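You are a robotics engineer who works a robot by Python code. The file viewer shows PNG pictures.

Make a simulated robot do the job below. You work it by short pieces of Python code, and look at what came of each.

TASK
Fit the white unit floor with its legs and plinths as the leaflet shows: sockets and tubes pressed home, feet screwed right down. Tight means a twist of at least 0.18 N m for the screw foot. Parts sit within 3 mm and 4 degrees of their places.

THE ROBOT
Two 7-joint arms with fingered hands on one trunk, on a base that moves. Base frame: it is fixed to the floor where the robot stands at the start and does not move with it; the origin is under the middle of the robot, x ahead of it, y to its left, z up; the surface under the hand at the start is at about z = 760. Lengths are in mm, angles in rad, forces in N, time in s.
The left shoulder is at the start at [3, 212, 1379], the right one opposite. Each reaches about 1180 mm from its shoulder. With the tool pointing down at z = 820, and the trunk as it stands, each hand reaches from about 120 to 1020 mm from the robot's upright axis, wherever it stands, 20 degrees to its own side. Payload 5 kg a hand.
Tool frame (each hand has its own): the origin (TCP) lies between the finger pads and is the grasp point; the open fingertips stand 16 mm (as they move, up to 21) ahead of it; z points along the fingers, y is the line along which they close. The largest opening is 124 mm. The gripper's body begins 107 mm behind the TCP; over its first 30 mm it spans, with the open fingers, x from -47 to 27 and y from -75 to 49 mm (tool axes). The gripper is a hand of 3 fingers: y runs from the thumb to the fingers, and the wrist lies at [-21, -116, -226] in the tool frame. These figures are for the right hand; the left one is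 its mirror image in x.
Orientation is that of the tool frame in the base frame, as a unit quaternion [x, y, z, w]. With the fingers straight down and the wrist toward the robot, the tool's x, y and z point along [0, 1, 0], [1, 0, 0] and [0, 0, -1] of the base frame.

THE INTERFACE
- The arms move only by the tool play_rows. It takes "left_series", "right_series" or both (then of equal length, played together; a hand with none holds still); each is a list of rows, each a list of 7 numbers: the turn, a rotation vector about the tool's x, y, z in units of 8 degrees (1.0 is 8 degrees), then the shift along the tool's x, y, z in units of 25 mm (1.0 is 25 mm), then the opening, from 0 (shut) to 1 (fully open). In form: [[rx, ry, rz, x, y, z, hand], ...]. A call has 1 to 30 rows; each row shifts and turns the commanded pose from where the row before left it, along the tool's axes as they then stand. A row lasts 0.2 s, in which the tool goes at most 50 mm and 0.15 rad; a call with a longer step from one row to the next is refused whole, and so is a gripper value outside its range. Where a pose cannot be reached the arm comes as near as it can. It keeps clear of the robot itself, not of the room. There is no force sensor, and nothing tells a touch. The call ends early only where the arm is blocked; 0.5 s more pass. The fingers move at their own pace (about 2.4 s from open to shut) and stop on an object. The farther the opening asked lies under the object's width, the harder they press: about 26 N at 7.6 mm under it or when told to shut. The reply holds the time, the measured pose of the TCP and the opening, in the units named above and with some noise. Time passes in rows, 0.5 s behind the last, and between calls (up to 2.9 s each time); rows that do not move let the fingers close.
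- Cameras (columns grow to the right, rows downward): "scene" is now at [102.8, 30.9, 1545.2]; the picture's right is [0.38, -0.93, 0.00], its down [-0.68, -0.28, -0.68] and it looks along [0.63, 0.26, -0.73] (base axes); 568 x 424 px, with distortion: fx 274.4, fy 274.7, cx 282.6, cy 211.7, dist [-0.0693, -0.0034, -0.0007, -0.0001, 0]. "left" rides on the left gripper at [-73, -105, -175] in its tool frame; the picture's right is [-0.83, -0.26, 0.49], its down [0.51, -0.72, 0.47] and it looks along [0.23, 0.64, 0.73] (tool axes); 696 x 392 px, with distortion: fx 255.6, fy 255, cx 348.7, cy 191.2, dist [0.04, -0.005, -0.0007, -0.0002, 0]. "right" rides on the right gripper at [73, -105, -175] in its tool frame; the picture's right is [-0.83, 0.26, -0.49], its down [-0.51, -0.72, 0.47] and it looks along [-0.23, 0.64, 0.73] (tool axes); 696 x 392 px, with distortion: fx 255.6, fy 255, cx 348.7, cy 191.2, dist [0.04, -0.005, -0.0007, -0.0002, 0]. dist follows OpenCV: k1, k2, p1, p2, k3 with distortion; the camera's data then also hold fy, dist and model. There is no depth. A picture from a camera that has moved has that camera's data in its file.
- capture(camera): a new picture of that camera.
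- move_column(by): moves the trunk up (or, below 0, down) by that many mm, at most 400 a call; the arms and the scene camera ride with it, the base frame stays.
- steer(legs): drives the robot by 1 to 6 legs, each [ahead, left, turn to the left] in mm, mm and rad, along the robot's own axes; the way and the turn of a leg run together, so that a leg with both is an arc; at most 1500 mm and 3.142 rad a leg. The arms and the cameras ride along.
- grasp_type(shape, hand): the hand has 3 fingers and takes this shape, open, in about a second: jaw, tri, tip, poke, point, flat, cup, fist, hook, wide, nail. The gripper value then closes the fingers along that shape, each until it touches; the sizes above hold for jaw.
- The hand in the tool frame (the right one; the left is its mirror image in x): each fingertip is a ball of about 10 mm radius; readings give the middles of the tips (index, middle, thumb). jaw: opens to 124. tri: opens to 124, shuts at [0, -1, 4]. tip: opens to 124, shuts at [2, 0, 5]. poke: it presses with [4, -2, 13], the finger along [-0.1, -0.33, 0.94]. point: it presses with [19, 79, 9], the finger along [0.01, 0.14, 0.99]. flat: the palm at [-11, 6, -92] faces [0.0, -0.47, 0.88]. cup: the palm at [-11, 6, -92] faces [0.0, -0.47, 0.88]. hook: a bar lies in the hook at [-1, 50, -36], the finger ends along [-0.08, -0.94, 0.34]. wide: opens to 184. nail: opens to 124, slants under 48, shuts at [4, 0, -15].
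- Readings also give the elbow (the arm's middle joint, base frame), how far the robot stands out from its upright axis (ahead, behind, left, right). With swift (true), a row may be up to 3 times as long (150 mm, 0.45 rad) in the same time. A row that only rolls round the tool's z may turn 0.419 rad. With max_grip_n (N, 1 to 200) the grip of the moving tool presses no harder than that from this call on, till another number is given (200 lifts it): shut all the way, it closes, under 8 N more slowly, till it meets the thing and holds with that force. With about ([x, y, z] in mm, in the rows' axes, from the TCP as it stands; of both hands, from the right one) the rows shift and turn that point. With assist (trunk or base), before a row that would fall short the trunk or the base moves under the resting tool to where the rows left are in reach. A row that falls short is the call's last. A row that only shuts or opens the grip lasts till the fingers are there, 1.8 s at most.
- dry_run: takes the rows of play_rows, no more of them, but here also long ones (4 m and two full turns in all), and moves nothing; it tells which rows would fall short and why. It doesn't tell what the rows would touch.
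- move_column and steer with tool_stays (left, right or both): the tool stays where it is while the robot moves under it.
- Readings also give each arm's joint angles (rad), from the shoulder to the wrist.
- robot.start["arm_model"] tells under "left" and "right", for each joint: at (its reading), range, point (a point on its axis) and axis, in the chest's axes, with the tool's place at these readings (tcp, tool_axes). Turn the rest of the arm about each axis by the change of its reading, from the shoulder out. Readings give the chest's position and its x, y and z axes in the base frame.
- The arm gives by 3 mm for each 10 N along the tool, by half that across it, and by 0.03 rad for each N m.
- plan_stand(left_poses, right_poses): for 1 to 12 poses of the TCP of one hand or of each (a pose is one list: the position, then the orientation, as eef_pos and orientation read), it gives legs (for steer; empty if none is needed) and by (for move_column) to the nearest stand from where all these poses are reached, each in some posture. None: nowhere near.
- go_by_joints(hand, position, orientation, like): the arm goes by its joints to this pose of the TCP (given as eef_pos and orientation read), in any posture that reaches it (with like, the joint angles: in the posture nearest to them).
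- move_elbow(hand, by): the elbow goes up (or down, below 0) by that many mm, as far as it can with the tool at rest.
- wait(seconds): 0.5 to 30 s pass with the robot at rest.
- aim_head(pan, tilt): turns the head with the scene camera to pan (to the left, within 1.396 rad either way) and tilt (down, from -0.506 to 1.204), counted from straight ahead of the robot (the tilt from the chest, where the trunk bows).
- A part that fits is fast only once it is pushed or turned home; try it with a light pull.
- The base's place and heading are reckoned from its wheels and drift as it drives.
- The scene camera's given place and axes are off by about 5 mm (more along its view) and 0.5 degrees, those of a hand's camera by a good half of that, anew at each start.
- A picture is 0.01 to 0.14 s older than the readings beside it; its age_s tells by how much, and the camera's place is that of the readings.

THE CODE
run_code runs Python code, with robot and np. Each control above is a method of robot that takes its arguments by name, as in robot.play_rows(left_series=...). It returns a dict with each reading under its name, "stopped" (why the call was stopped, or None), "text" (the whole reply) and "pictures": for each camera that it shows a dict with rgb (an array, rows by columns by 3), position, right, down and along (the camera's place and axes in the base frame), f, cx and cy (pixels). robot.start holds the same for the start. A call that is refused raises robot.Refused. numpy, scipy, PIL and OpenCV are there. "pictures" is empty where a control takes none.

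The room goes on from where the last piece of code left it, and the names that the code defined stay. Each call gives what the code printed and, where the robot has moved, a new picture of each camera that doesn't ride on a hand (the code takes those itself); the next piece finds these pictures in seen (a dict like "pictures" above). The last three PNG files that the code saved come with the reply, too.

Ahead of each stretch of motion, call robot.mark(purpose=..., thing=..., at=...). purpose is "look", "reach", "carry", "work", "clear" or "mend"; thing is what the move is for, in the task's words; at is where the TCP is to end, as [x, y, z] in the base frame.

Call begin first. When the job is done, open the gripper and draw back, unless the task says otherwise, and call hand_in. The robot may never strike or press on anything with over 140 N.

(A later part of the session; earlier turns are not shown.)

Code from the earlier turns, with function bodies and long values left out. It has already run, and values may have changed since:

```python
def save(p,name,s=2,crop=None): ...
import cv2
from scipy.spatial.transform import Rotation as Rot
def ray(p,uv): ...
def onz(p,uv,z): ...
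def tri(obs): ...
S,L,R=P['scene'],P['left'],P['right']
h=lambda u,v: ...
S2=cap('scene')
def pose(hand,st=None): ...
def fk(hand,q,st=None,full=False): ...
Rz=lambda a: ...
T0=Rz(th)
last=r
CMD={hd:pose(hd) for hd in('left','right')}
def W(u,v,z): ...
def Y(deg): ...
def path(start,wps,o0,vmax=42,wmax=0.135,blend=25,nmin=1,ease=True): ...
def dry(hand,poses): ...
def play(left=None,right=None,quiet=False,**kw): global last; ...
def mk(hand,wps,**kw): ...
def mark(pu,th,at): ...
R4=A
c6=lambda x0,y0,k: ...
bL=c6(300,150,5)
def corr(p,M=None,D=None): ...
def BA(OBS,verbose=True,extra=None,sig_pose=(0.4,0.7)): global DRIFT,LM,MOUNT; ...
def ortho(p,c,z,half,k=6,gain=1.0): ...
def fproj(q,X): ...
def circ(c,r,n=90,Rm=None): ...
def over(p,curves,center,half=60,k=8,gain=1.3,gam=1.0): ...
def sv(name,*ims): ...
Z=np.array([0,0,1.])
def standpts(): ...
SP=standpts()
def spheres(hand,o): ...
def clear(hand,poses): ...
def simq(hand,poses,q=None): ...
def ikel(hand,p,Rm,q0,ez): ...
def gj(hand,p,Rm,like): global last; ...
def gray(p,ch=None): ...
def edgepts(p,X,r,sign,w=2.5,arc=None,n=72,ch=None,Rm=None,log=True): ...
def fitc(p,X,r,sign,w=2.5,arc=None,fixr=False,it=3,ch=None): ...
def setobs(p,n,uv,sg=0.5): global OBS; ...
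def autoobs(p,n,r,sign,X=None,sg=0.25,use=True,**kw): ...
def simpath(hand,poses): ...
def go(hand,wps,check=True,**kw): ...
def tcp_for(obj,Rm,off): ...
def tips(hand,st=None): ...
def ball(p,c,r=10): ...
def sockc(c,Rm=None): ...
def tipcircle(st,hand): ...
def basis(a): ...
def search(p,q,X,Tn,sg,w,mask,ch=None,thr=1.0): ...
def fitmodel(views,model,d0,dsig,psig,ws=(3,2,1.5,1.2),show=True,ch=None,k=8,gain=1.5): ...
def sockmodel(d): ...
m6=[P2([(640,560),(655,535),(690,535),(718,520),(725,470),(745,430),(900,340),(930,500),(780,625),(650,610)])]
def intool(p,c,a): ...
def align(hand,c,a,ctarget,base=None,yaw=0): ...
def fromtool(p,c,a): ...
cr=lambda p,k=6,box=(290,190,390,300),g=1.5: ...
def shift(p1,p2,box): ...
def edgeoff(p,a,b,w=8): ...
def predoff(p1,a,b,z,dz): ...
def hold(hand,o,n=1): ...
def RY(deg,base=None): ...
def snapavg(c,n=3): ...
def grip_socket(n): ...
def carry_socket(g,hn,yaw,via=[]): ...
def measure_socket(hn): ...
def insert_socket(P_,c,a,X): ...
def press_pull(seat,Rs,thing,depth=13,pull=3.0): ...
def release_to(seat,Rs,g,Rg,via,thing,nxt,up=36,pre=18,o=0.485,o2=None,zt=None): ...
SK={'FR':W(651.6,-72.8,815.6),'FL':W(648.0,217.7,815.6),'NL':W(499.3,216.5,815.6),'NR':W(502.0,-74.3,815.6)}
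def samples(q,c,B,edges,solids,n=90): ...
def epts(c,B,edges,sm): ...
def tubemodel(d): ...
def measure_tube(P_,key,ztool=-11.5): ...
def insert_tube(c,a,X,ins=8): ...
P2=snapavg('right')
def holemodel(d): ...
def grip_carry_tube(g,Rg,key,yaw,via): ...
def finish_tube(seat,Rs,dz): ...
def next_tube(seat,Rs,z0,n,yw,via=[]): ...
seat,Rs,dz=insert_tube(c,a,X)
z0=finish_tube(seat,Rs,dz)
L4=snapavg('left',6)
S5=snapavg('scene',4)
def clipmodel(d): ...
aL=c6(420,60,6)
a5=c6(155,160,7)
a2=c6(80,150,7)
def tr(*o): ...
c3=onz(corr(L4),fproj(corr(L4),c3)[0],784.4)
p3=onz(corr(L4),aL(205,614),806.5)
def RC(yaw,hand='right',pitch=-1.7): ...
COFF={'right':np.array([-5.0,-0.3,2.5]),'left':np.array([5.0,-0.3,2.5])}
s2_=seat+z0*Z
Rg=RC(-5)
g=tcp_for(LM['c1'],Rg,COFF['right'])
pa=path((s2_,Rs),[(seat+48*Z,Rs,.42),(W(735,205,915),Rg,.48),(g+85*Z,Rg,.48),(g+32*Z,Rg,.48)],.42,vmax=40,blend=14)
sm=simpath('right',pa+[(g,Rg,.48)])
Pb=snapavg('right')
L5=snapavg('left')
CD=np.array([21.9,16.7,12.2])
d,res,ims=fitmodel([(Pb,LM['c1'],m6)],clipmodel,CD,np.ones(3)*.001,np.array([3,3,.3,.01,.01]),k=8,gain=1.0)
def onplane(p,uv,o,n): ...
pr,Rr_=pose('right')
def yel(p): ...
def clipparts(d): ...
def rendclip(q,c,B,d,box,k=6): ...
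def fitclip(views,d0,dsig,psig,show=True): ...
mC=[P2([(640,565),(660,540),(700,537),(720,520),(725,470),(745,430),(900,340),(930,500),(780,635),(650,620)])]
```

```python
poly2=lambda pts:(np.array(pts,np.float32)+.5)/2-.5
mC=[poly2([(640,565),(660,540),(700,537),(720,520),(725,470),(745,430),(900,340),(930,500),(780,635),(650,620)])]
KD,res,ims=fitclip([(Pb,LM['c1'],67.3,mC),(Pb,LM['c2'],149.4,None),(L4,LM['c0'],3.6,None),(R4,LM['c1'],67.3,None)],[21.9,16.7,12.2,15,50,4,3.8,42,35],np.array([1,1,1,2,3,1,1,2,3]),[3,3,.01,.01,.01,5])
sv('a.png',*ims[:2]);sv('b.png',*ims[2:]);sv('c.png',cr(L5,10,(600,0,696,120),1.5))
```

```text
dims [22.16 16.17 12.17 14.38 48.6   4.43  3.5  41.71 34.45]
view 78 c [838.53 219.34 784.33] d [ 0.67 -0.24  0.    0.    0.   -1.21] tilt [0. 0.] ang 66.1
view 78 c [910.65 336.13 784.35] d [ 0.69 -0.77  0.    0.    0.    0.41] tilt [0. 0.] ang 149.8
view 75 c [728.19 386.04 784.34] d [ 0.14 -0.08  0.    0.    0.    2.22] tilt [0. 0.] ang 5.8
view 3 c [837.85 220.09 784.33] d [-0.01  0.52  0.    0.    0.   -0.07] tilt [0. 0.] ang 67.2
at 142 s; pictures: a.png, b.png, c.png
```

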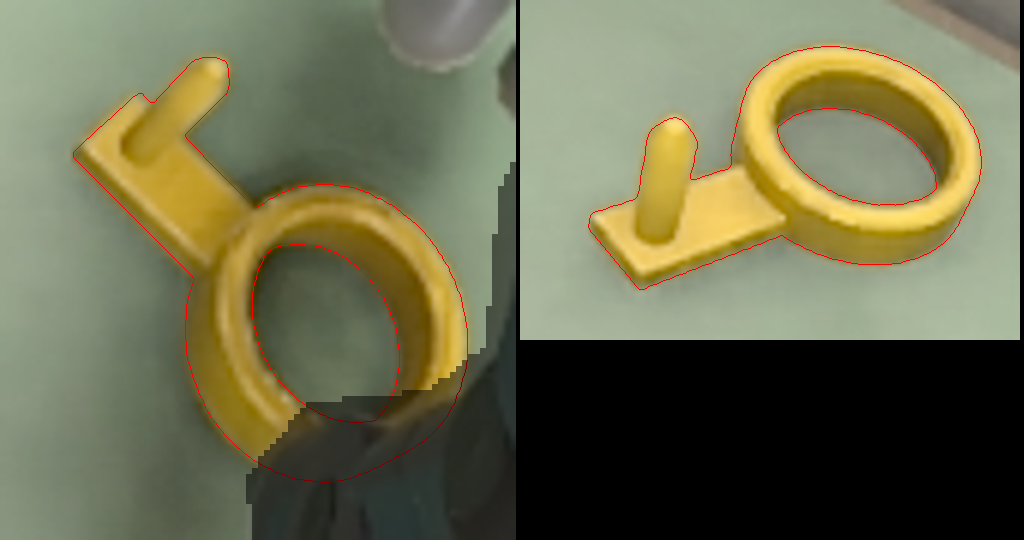

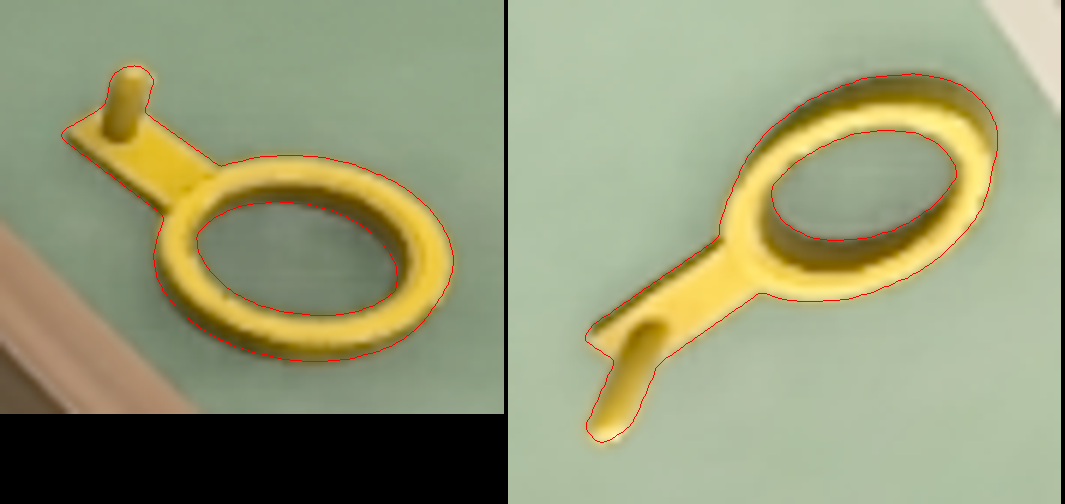

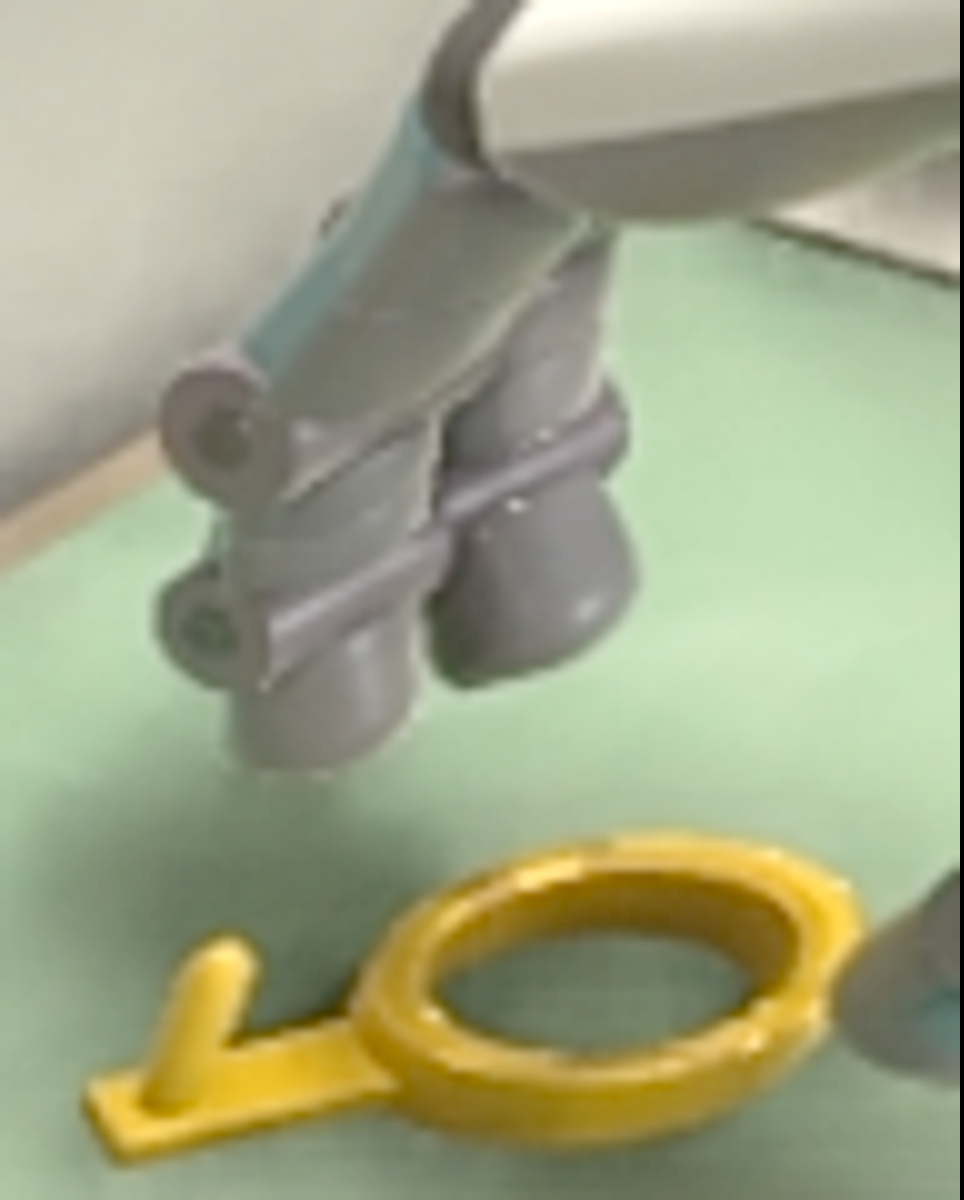

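```python
cc=np.r_[(res[0][0][:2]+LM['c1'][:2])/2,784.35]
g=tcp_for(cc,Rg,COFF['right'])
play(right=mk('right',[(g,Rg,0.48)],vmax=12)+[(g,Rg,0.0)],max_grip_n=12);print(last['right_fingertips'],tipcircle(last,'right'))
Pg=snapavg('right');L6=snapavg('left')
mK=[poly2([(643,548),(660,518),(680,511),(692,520),(720,511),(725,490),(743,440),(900,340),(930,500),(770,612),(655,590)])]
_,res,ims=fitclip([(Pg,cc,66.5,mK)],KD,np.zeros(9)+.001,[3,3,.4,3,3,8]);print(intool(Pg,res[0][0],res[0][1][:,2]))
sv('a.png',*ims,cr(L6,6,(600,30,696,130),1.5))
```

```text
right t 144.8 tcp [839.12 224.76 788.9 ] err [0.27 0.34 2.04] rot [0.18 0.39 0.11] w 35.6 
   elbow [359.06 -44.86 994.2 ] q [0.707, 0.11, -0.737, 1.288, -0.012, -1.194, 0.819] chest [28.1, 198.1, 1380.5]  
[[7.3, 22.2, 5.1], [-14.5, 22.5, 5.3], [-0.5, -36.5, 3.8]] (array([-3.99, -6.17]), np.float64(30.5326982822534))
view 80 c [833.07 222.15 787.02] d [-5.12  2.7   2.67  2.53 -1.85 -4.83] tilt [ 2.52 -1.84] ang 61.7
(array([-3.67, -5.74,  2.95]), array([-0.03,  0.07, -1.  ]))
at 145 s; pictures: scene, a.png
```

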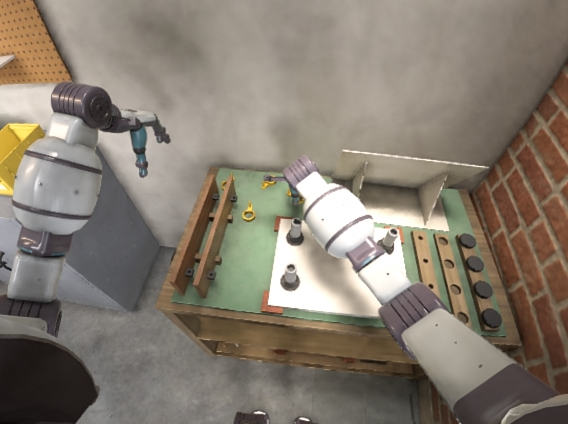

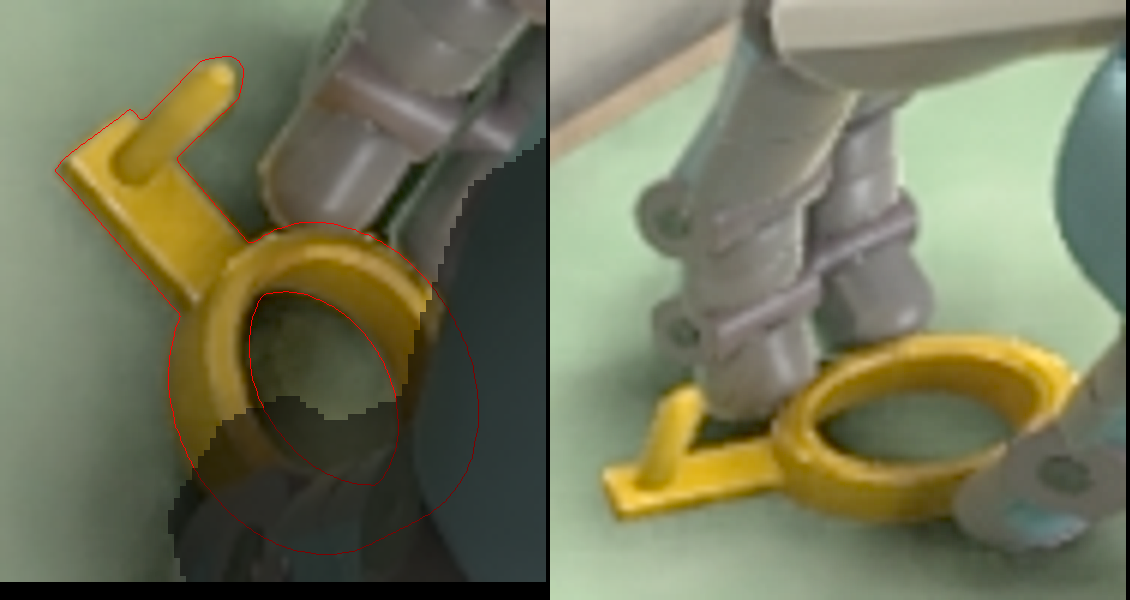

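```python
Rm=RC(-70);TT={k:v+62.3*Z for k,v in SK.items()}
mark("carry","clip",tcp_for(SK['FR']+12*Z,Rm,COFF['right']))
play(right=[(g+z*Z,Rg,0) for z in(2,4,8,15,25)]);print(last['right_fingertips'],tipcircle(last,'right'))
Ph=snapavg('right');L7=snapavg('left')
tc,_=tipcircle(last,'right');c0,a0=fromtool(Ph,np.r_[tc,2.5],np.array([0,.04,-1]))
_,res,ims=fitclip([(Ph,c0,62,mK,a0)],KD,np.zeros(9)+.001,[3,3,1,3,3,8]);print(intool(Ph,res[0][0],res[0][1][:,2]))
sv('a.png',*ims,cr(L7,6,(600,20,696,120),1.5))
```

```text
right t 146.4 tcp [839.23 224.85 810.6 ] err [ 0.38  0.43 -1.26] rot [ 0.06 -0.01  0.11] w 33.3 
   elbow [ 361.02  -51.82 1002.  ] q [0.719, 0.124, -0.742, 1.335, 0.0, -1.237, 0.819] chest [28.0, 197.1, 1381.8]  
[[7.3, 22.2, 5.1], [-16.2, 22.5, 5.1], [0.2, -33.0, 3.1]] (array([-4.79, -4.3 ]), np.float64(29.129104136787678))
view 82 c [831.05 221.77 811.12] d [-3.34  2.43  1.82 -0.85 -0.01 -2.52] tilt [-0.29  0.04] ang 59.5
(array([-2.67, -7.78,  0.57]), array([-0.  ,  0.03, -1.  ]))
at 146 s; pictures: scene, a.png
```

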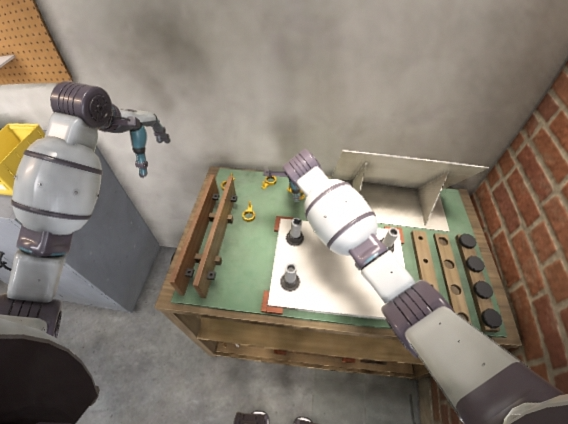

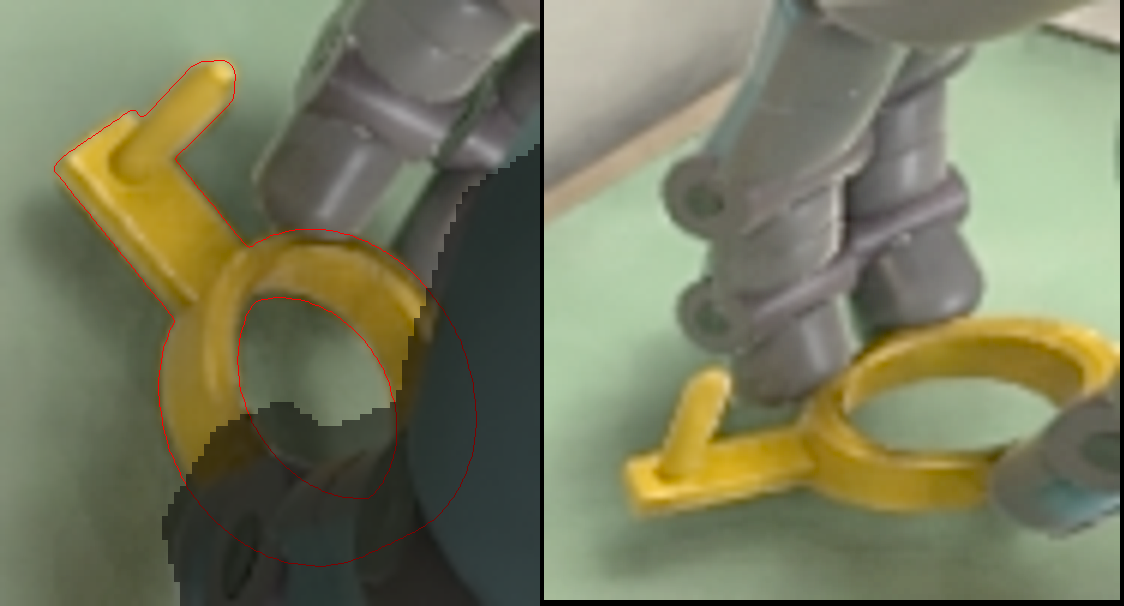

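```python
c0,a0=fromtool(Ph,np.array([-4.6,-5,5.0]),np.array([0,.03,-1]))
_,r1,_=fitclip([(Ph,c0,60,mK,a0)],KD,np.zeros(9)+.001,[3,3,.001,3,3,8],show=False)
mL=[np.array([(600+(u-544)/6,20+v/6) for u,v in[(985,470),(1060,400),(1125,380),(1125,560),(1000,540)]],np.float32)]
_,r2,ims=fitclip([(L7,r1[0][0],60,mL,a0)],KD,np.zeros(9)+.001,[3,3,.001,3,3,8])
X_,e_=tri([(corr(Ph),fproj(corr(Ph),r1[0][0])[0]),(corr(L7),fproj(corr(L7),r2[0][0])[0])]);print(X_@T0,e_,intool(Ph,X_,Z))
sv('b.png',*ims)
ang=r1[0][2];yaw=-5-ang;Rm=RC(yaw);off=np.array([-4.6,-5,5.0])
tgt=tcp_for(TT['FR']+22*Z,Rm,off)-Rm[:,0]*46+Rm[:,1]*18
go('right',[(g+122*Z,Rg,0),(W(740,190,915),RC(-20),0),(tgt+8*Z,Rm,0),(tgt,Rm,0)],vmax=36,blend=14)
P_=snapavg('right');print(last['right_fingertips'],tipcircle(last,'right'));save(P_,'a.png',2)
```

```text
view 82 c [834.05 220.45 806.78] d [ 0.26  0.87  0.   -0.08 -0.46  0.14] tilt [-0.1  -0.36] ang 60.1
view 83 c [834.31 221.05 806.78] d [ 0.26  0.6   0.   -2.29  0.5  -0.2 ] tilt [-2.31  0.6 ] ang 59.8
[835.23 219.55 804.9 ] [np.float64(0.1), np.float64(0.1)] (array([-4.51, -3.61,  6.93]), array([-0.  ,  0.03, -1.  ]))
sim: elbow v -181.0 -54.0 z 937.0 1017.0 end elbow [ 184. -163.  937.] q [ 0.29  0.33 -0.26  2.04 -0.33 -1.97  1.23] err 0.0 stand 31.0
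right t 150.0 tcp [ 624.07 -111.92  904.4 ] err [ 0.44 -0.99 -1.18] rot [-0.06 -0.13  0.17] w 30.7 
   elbow [ 194.25 -209.46  958.5 ] q [0.328, 0.44, -0.354, 2.037, -0.208, -1.998, 1.356] chest [27.7, 197.3, 1382.3]  
[[9.3, 22.1, 5.3], [-14.9, 22.7, 4.9], [0.8, -33.0, 3.6]] (array([-3.46, -4.14]), np.float64(29.17486763525602))
at 150 s; pictures: scene, b.png, a.png
```

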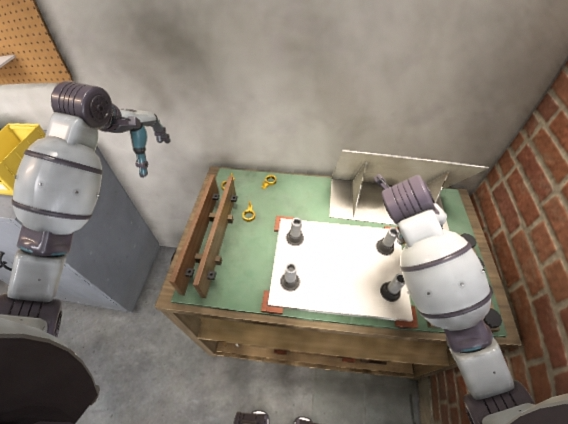

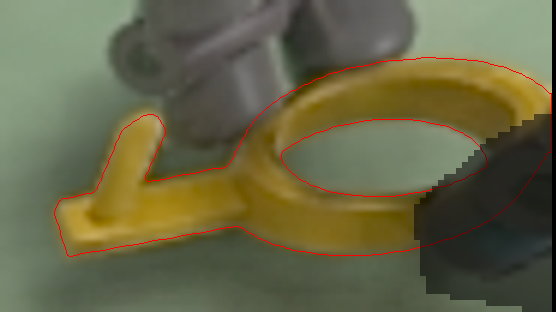

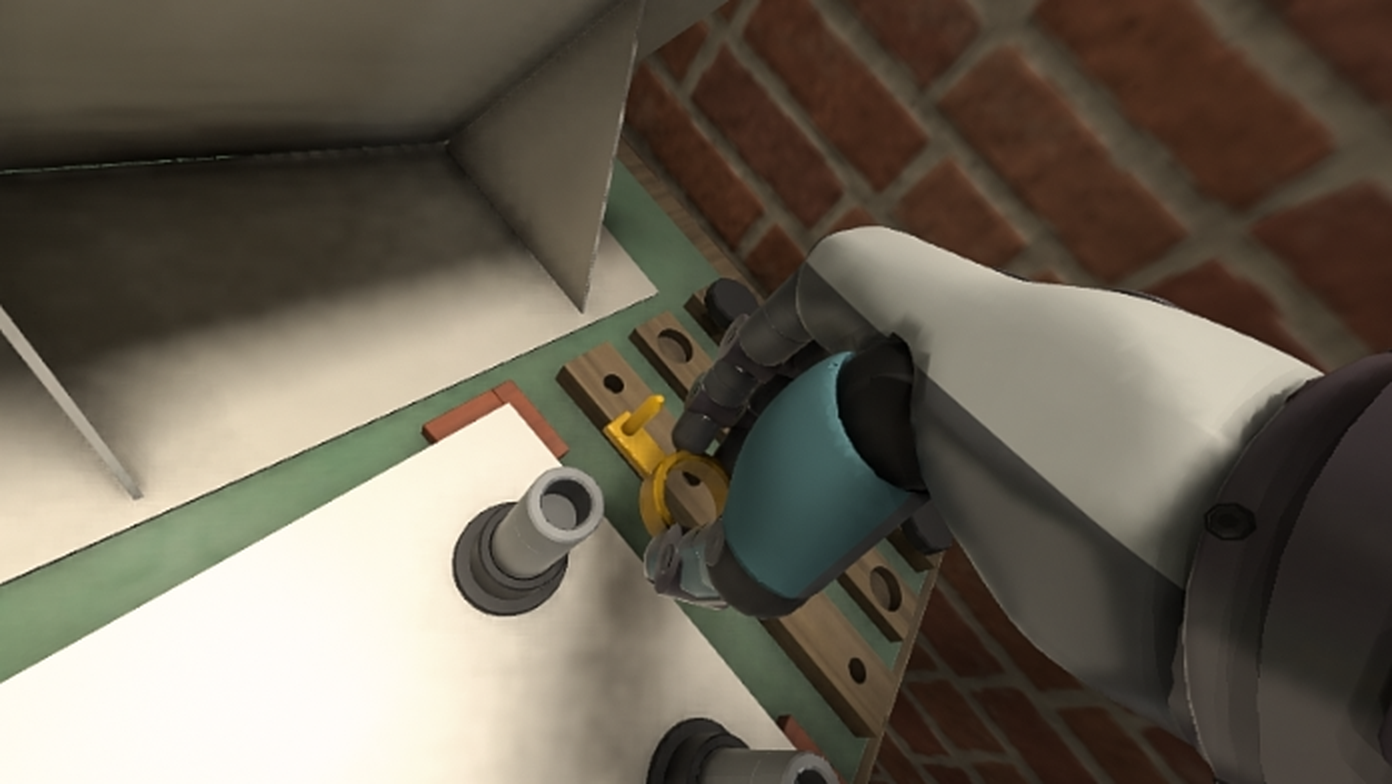

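```python
def yel(p,lo=0.21,hi=0.38):
    f=p['rgb'].astype(float);c=(np.minimum(f[...,0],f[...,1]*1.25)-f[...,2])/(f.sum(2)+15)
    return np.clip((c-lo)/(hi-lo),0,1)
def legmodel(d):
    Ht=d[0]
    return [(10.25,0,'all',0),(15.9,0,'back',0),(15.9,0,'near',0),(15.9,(-2,-Ht+3),'sil',0),(21.9,-Ht,'all',0),(21.9,-Ht-21,'near',0),(28.7,-Ht-21,'far',0),(28.7,-Ht-26.4,'near',1)],[(15.9,10.25,-18,0,1.2),(15.9,-5,-Ht,-18,1.0),(21.9,-5,-Ht-21,-Ht,1.0)]
def toponly(d):
    return [(10.25,0,'all',0),(15.9,0,'back',0),(15.9,0,'near',0),(15.9,(-2,-d[0]),'sil',0)],[(15.9,10.25,-18,0,1.2),(15.9,-5,-60,-18,1.0)]
KD,_,_=fitclip([(Pb,LM['c1'],66.3,mC),(Pb,LM['c2'],149.4,None),(L4,LM['c0'],5,None)],KD,np.array([1,1,1,2,3,1,1,2,3]),[3,3,.01,.01,.01,5],show=False)
d,rl,iml=fitmodel([(P_,TT['FR'],mK)],legmodel,[62.3],np.array([3.]),np.array([3,3,.3,.01,.01]),k=8,gain=1.0)
c0,a0=fromtool(P_,np.array([-4.5,-4.5,5.7]),np.array([0,.03,-1]))
_,r1,ims=fitclip([(P_,c0,0,mK,a0)],KD,np.zeros(9)+.001,[3,3,.001,3,3,8]);print(intool(P_,r1[0][0],r1[0][1][:,2]))
sv('a.png',*iml,*ims)
```

```text
dims [21.54 16.65 10.98 13.46 47.86  3.48  3.03 41.69 33.4 ]
view 78 c [838.02 219.57 784.33] d [ 0.16 -0.01  0.    0.    0.   -0.08] tilt [0. 0.] ang 66.2
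view 78 c [909.69 335.96 784.35] d [-0.27 -0.95  0.    0.    0.    0.49] tilt [0. 0.] ang 149.9
view 75 c [727.85 386.46 784.34] d [-0.2   0.34  0.    0.    0.    1.05] tilt [0. 0.] ang 6.0
dims [62.39] [0.28]
view 84 c [652.67 -72.89 877.9 ] d [ 1.07 -0.09  0.   -0.   -0.  ] +- [0.04 0.1  0.21 0.01 0.01] n [45, 41, 24, 48, 57, 29, 25, 34] med 0.12
view 84 c [ 618.63 -110.42  900.33] d [ 0.82 -1.23  0.   -0.99  1.04  3.87] tilt [-1.06  1.02] ang 3.9
(array([-4.27, -3.04,  5.74]), array([-0.01,  0.01, -1.  ]))
at 150 s; pictures: a.png
```

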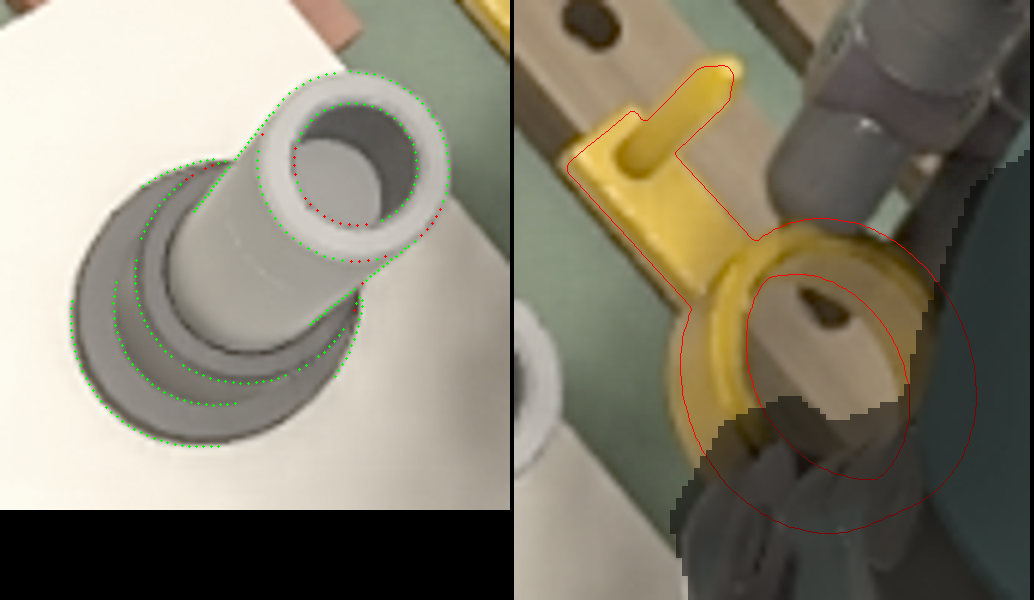

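```python
def yel(p):
    f=p['rgb'].astype(float);R_,G_,B_=f[...,0],f[...,1],f[...,2];sm_=f.sum(2)+15
    c1=(R_-B_)/sm_;c2=(G_-B_-0.6*(R_-G_))/sm_
    return np.minimum(np.clip((c1-0.10)/0.18,0,1),np.clip((c2-0.055)/0.075,0,1))
KD,_,_=fitclip([(Pb,LM['c1'],66.3,mC),(Pb,LM['c2'],149.4,None),(L4,LM['c0'],5,None)],KD,np.array([1,1,1,2,3,1,1,2,3]),[3,3,.01,.01,.01,5],show=False)
ims=[]
for p,an in((Ph,60),(P_,0)):
    c0,a0=fromtool(p,np.array([-4.5,-4.5,5.7]),np.array([0,.03,-1]))
    _,r1,im=fitclip([(p,c0,an,mK,a0)],KD,np.zeros(9)+.001,[3,3,.001,3,3,8]);print(intool(p,r1[0][0],r1[0][1][:,2]));ims+=im
ym=(cv2.resize(yel(P_)[190:280,290:380],None,fx=6,fy=6,interpolation=cv2.INTER_NEAREST)*255).astype(np.uint8)
sv('a.png',*ims,np.dstack([ym]*3))
```

```text
dims [22.47 15.91 12.17 14.68 48.9   5.    3.69 41.75 34.76]
view 78 c [838.51 219.3  784.33] d [ 0.66 -0.27  0.    0.    0.   -0.03] tilt [0. 0.] ang 66.3
view 78 c [910.76 336.15 784.35] d [ 0.8  -0.76  0.    0.    0.    0.52] tilt [0. 0.] ang 149.9
view 75 c [728.17 386.05 784.34] d [ 0.13 -0.08  0.    0.    0.    0.81] tilt [0. 0.] ang 5.8
view 82 c [834.44 220.19 806.1 ] d [ 0.13  0.55  0.    0.56 -0.   -0.34] tilt [0.54 0.1 ] ang 59.7
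(array([-3.94, -4.42,  5.7 ]), array([ 0.  ,  0.04, -1.  ]))
view 84 c [ 618.71 -109.84  900.33] d [ 0.9  -0.64  0.   -1.2  -1.03  2.85] tilt [-1.28 -1.05] ang 2.8
(array([-3.96, -3.54,  5.73]), array([-0.03,  0.04, -1.  ]))
at 150 s; pictures: a.png
```

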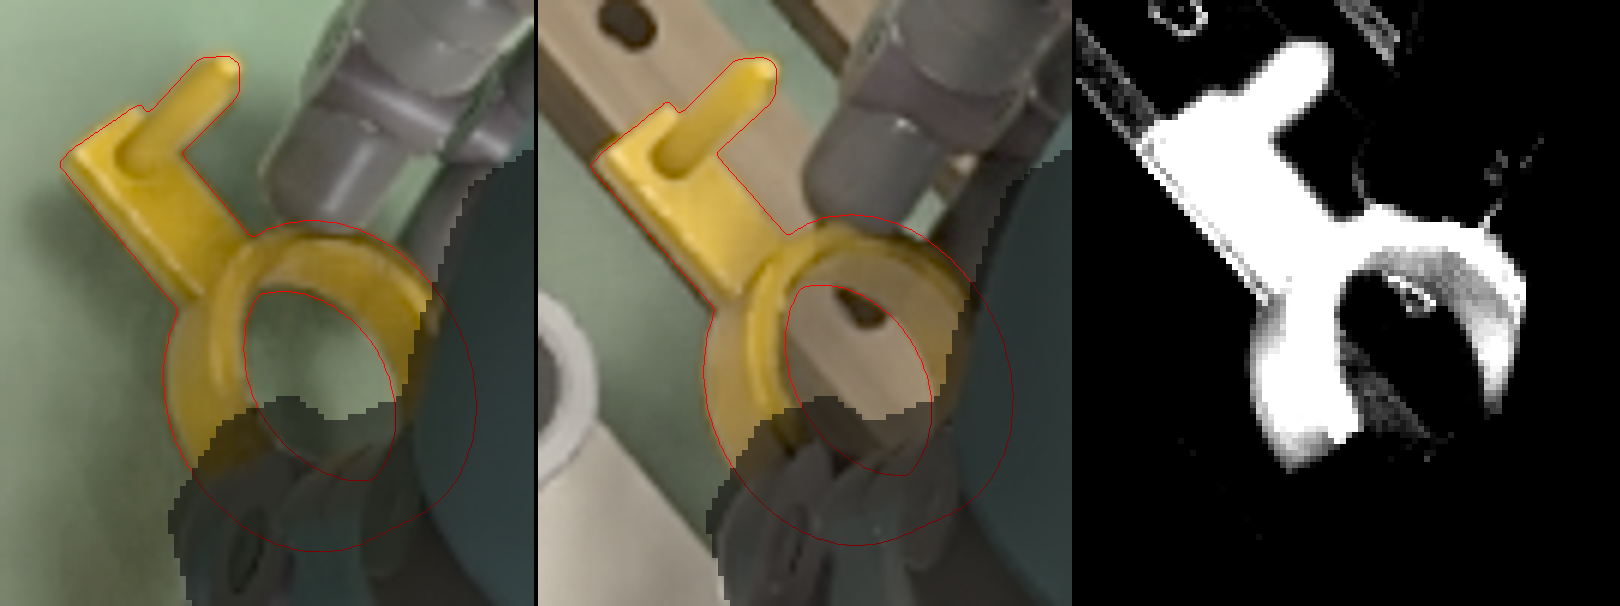

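```python
PA=0.82
def thread_clip(hand,c,B,ang,X,target,tiltw=0.6):
    a=Z+(B[:,2]-Z)*tiltw;a/=np.linalg.norm(a)
    top,Rs=align(hand,c-B[:,2]*10,a,X-0*Z,yaw=np.radians((target-ang+180)%360-180));top=top+2.2*Z   # ring bottom level with the tube top
    pa=mk(hand,[(top+4*Z,Rs,0)],vmax=20);pa+=path(pa[-1][:2],[(top-10*Z,Rs,0)],0,vmax=3.5,ease=False)
    play(**{hand:pa});return top,Rs
top,Rs=thread_clip('right',*r1[0],rl[0][0],PA)
Q1=snapavg('right');sv('a.png',cr(P_,7,(270,180,390,320),1.1),cr(Q1,7,(270,180,390,320),1.1));print(last['right_fingertips'])
```

```text
right t 152.0 tcp [657.25 -74.98 885.2 ] err [-0.29 -0.82 -0.1 ] rot [0.06 0.03 0.27] w 31.3 
   elbow [ 222.62 -148.26  946.5 ] q [0.38, 0.298, -0.361, 1.906, -0.339, -1.981, 1.321] chest [27.8, 197.0, 1382.0]  
[[9.6, 20.3, 5.1], [-16.7, 22.4, 5.0], [0.8, -33.0, 3.6]]
at 152 s; pictures: scene, a.png
```

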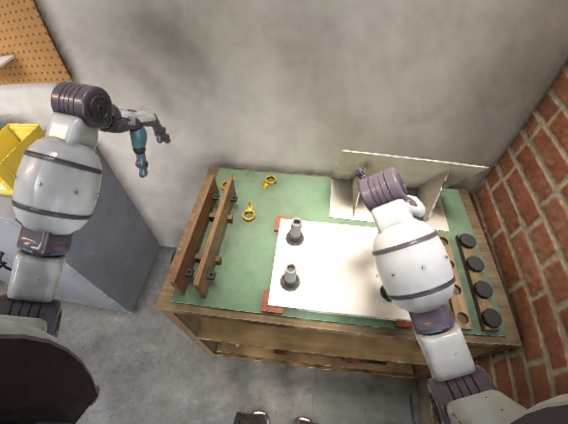

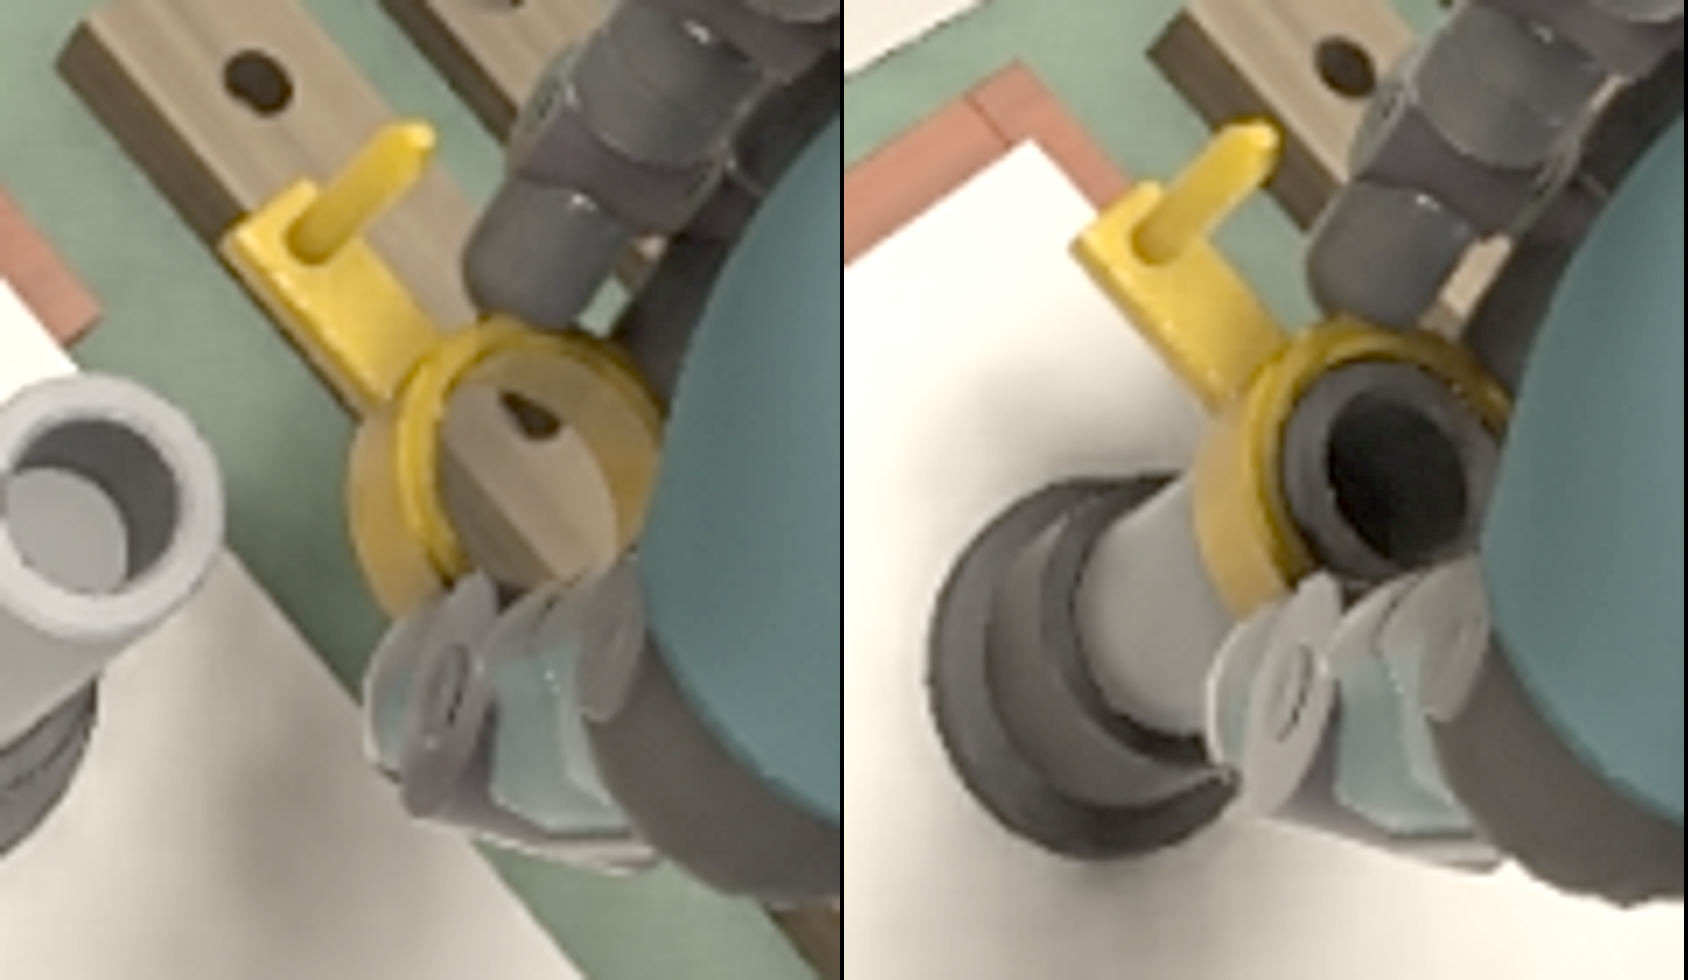

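```python
def lower_clip(hand,top,Rs,key,target,mask,off):
    go(hand,[(top-61.5*Z,Rs,0)],vmax=12,check=False)
    Q=snapavg(hand);c0,a0=fromtool(Q,off,Rs.T@Z)
    _,r,im=fitclip([(Q,c0,target,mask,a0)],KD,np.zeros(9)+.001,[3,3,.001,1,1,8]);print(intool(Q,r[0][0],r[0][1][:,2]))
    sv('a.png',*im,cr(Q,5,(270,180,410,320) if hand=='right' else (290,180,430,320),1.1));return Q,r[0]
mK2=mK+[poly2([(690,470),(700,440),(745,420),(740,520),(700,520)])]
Q2,rr_=lower_clip('right',top,Rs,'FR',PA,mK2,np.array([-4,-3.6,5.7]))
```

```text
right t 153.7 tcp [657.89 -74.65 834.5 ] err [ 0.35 -0.48  0.7 ] rot [0.06 0.03 0.27] w 31.3 
   elbow [ 205.75 -141.5   939.3 ] q [0.34, 0.293, -0.372, 1.834, -0.342, -1.887, 1.374] chest [27.1, 197.4, 1382.7]  
view 86 c [651.68 -73.48 829.51] d [-0.34 -0.05  0.    1.13  2.36 -1.85] tilt [1.09 2.24] ang -1.1
(array([-4.33, -3.68,  5.7 ]), array([ 0.02,  0.  , -1.  ]))
at 154 s; pictures: scene, a.png
```

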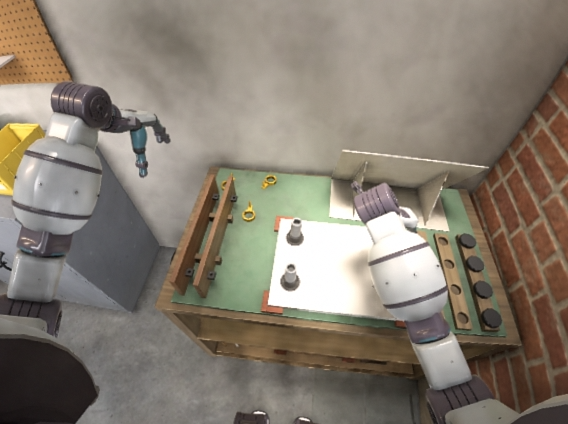

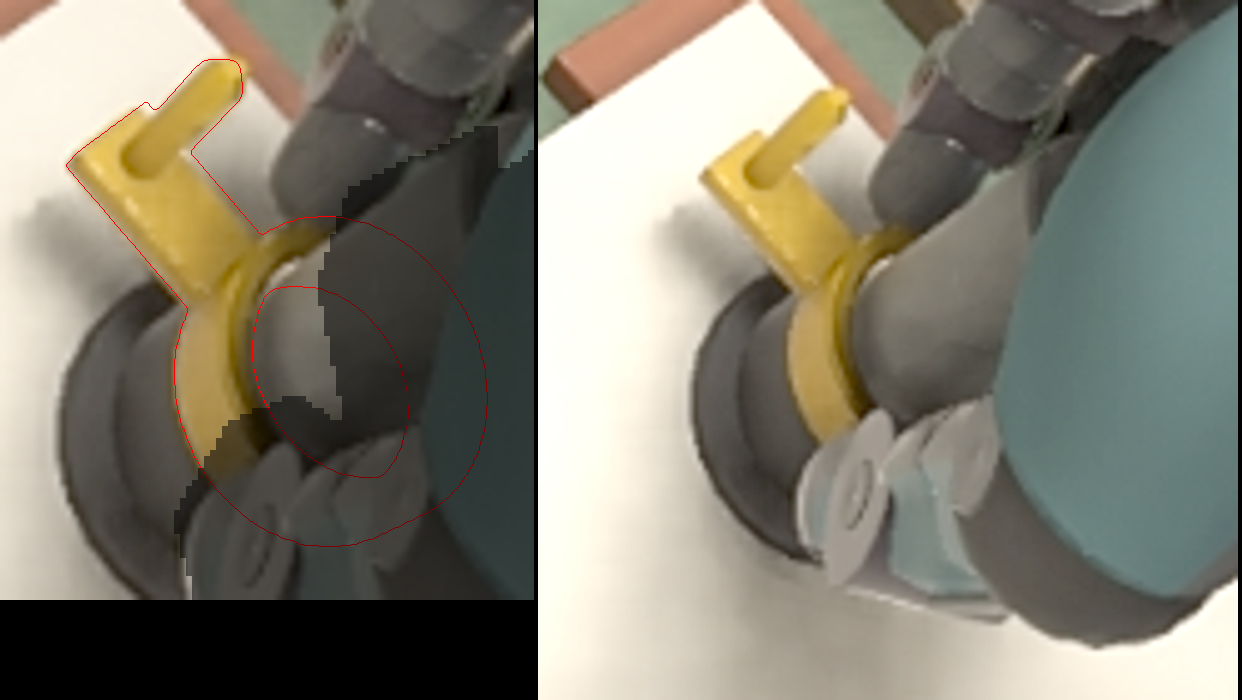

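```python
mK2=mK+[poly2([(678,492),(686,468),(700,455),(745,420),(740,520),(700,520)])]
def clip_angle(Q,c0,target,mask):
    _,r,im=fitclip([(Q,c0,target,mask)],KD,np.zeros(9)+.001,[3,3,.001,.001,.001,8]);return r[0],im
rr_,im=clip_angle(Q2,rr_[0],PA,mK2)
corr_=np.clip(PA-rr_[2],-3,3)
c_=np.r_[rr_[0][:2],0];Qz=Rz(np.radians(corr_));p0_=CMD['right'][0]
pf=c_+Qz@(p0_-c_)-2*Z;Rf=Qz@Rs
play(right=[(pf,Rf,0)]*2,quiet=True)
mark("clear","clip",pf+90*Z)
play(right=[(pf,Rf,.46)])
Q3=snapavg('right');r3,im3=clip_angle(Q3,SK['FR']+12.2*Z,PA,mC+mK2[1:])
sv('a.png',*im,*im3)
```

```text
view 86 c [651.56 -73.02 829.51] d [-0.11  0.46  0.    0.    0.   -2.28] tilt [0. 0.] ang -1.5
right t 155.7 tcp [658.9  -74.56 830.3 ] err [ 1.32 -0.63 -1.5 ] rot [ 0.19 -0.02  0.  ] w 56.7 
   elbow [ 200.59 -149.19  935.6 ] q [0.333, 0.304, -0.375, 1.84, -0.332, -1.861, 1.358] chest [28.3, 198.0, 1380.0]  
view 87 c [652.76 -72.32 827.8 ] d [ 1.16  0.48  0.    0.    0.   -0.58] tilt [0. 0.] ang 0.2
at 156 s; pictures: scene, a.png
```

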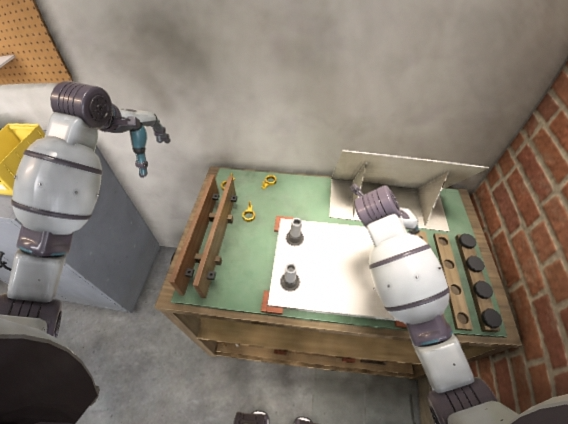

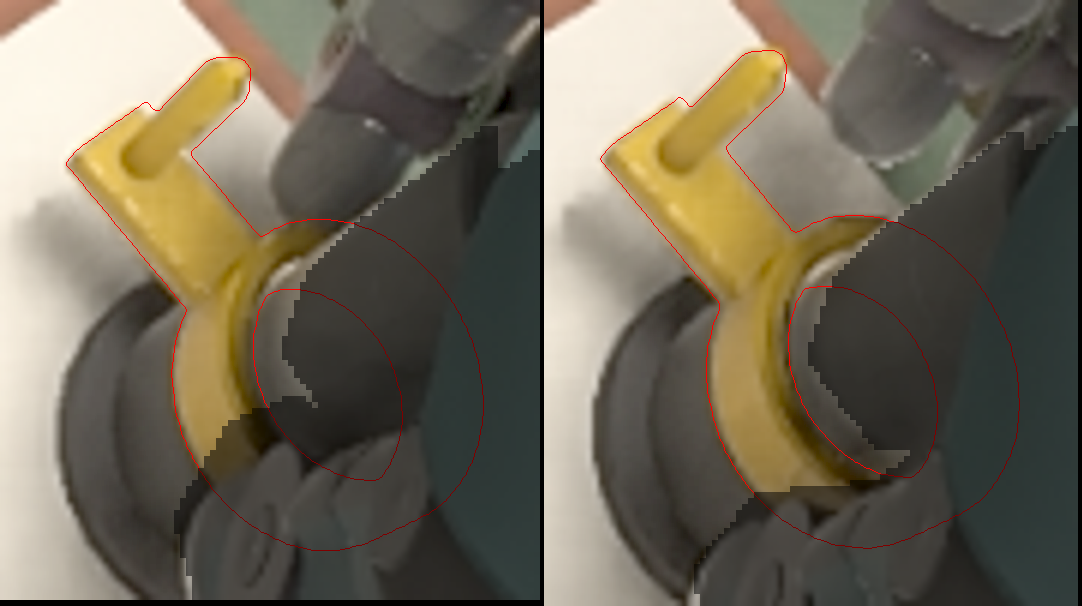

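```python
LM['c2']=W(910.3,336.4,784.35);LM['c0']=W(728.1,386.1,784.35)
COFF={'right':np.array([-4.6,-1.5,5.4]),'left':np.array([4.6,-1.5,5.4])}
def forearm_clear(hand,sm):
    out=[]
    for row in sm:
        pts=fk(hand,row[3:10],full=True)[2]@T0;e,w=pts[3],pts[5];d=(e-w)/np.linalg.norm(e-w)
        C=[(w+d*t,r) for t,r in((0,70),(60,60),(120,68),(170,85),(220,88),(270,75),(350,62),(440,80))]
        obs=np.vstack([SP]+[(v@T0)[None]+[0,0,62] for v in SK.values()]+[np.array([[u,v,869] for u in np.linspace(421,821,15) for v in(455,530)])])
        out.append(min(np.linalg.norm(obs-c,axis=1).min()-r for c,r in C))
    return np.round(out)
Rg=RC(52,pitch=-1);g=tcp_for(LM['c2'],Rg,COFF['right']);print(g@T0)
pa=mk('right',[(pf+85*Z,Rf,.46),(W(715,190,920),RC(10),.48),(g+W(-25,-5,95),Rg,.48),(g+32*Z,Rg,.48)],vmax=40,blend=14)
sm=simpath('right',pa+[(g,Rg,.48)]);print(clear('right',pa+[(g,Rg,.48)]));print(forearm_clear('right',sm));dry('right',pa+[(g,Rg,.48)]);
```

```text
[907.54 340.34 789.78]
sim: elbow v -153.0 53.0 z 934.0 1101.0 end elbow [ 455.   53. 1101.] q [ 1.01 -0.1  -0.66  0.63  0.8  -0.86 -0.6 ] err 0.0 stand 9.0
[ 89.  90. 100.  90.  80.  71.  62.  54.  47.  40.  41.  56.  76.  74.  78.  71.  59.  52.  30.  16.   9.   9.]
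[ 74.  90. 101. 104. 107. 110. 111. 113. 114. 114. 115. 116. 114. 112.  98.  75.  63.  57.  44.  32.  29.  29.]
22 every row is in reach
right fingertips at the last pose, as now bent (base frame): [[879.0, 472.0, 785.0], [900.0, 459.0, 785.0], [845.0, 402.0, 784.0]]
at 156 s; pictures: scene
```

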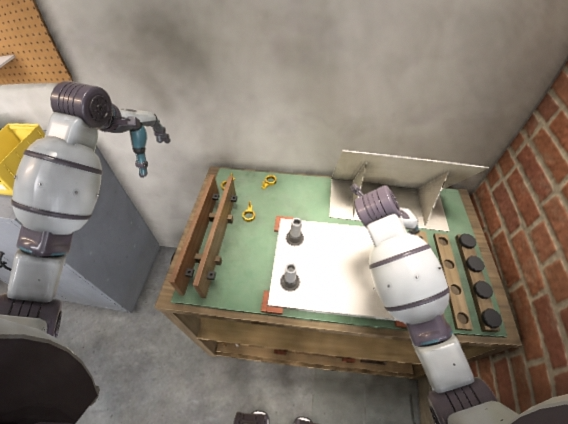

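```python
mark("reach","clip",g)
play(right=pa[:16])
sm=simq('right',pa[16:]+[(g,Rg,.48)]);fc=forearm_clear('right',sm);print(fc,sm[-1])
assert fc.min()>10
play(right=pa[16:]);print(last['stands out'])
Pb=snapavg('right');L8=snapavg('left')
_,res,ims=fitclip([(Pb,LM['c2'],149.9,mC)],KD,np.zeros(9)+.001,[3,3,.001,.001,.001,5]);sv('a.png',*ims);save(L8,'b.png',2)
```

```text
right t 159.4 tcp [805.71 267.31 900.4 ] err [ 0.87 -0.62 -0.71] rot [-0.38  0.3   0.36] w 58.4 
   elbow [ 386.93  -96.67 1027.3 ] q [0.796, 0.215, -0.757, 1.497, 0.49, -1.206, 0.185] chest [28.7, 198.5, 1379.9]  
[63. 56. 42. 29. 26. 27.] [ 460.05   44.58 1104.7     1.02   -0.08   -0.75    0.63    0.87   -0.84   -0.57    0.  ]
right t 161.0 tcp [908.09 340.5  823.9 ] err [0.55 0.16 2.12] rot [ 0.14 -0.13  0.02] w 58.5 
   elbow [ 461.61   27.1  1111.4 ] q [1.037, -0.038, -0.819, 0.714, 0.904, -0.874, -0.49] chest [26.2, 196.4, 1381.8]  
[915.0, 260.0, 588.0, 288.0]
view 88 c [908.01 336.12 784.35] d [-2.29 -0.28  0.    0.    0.   -0.94] tilt [0. 0.] ang 149.0
at 161 s; pictures: scene, a.png, b.png
```

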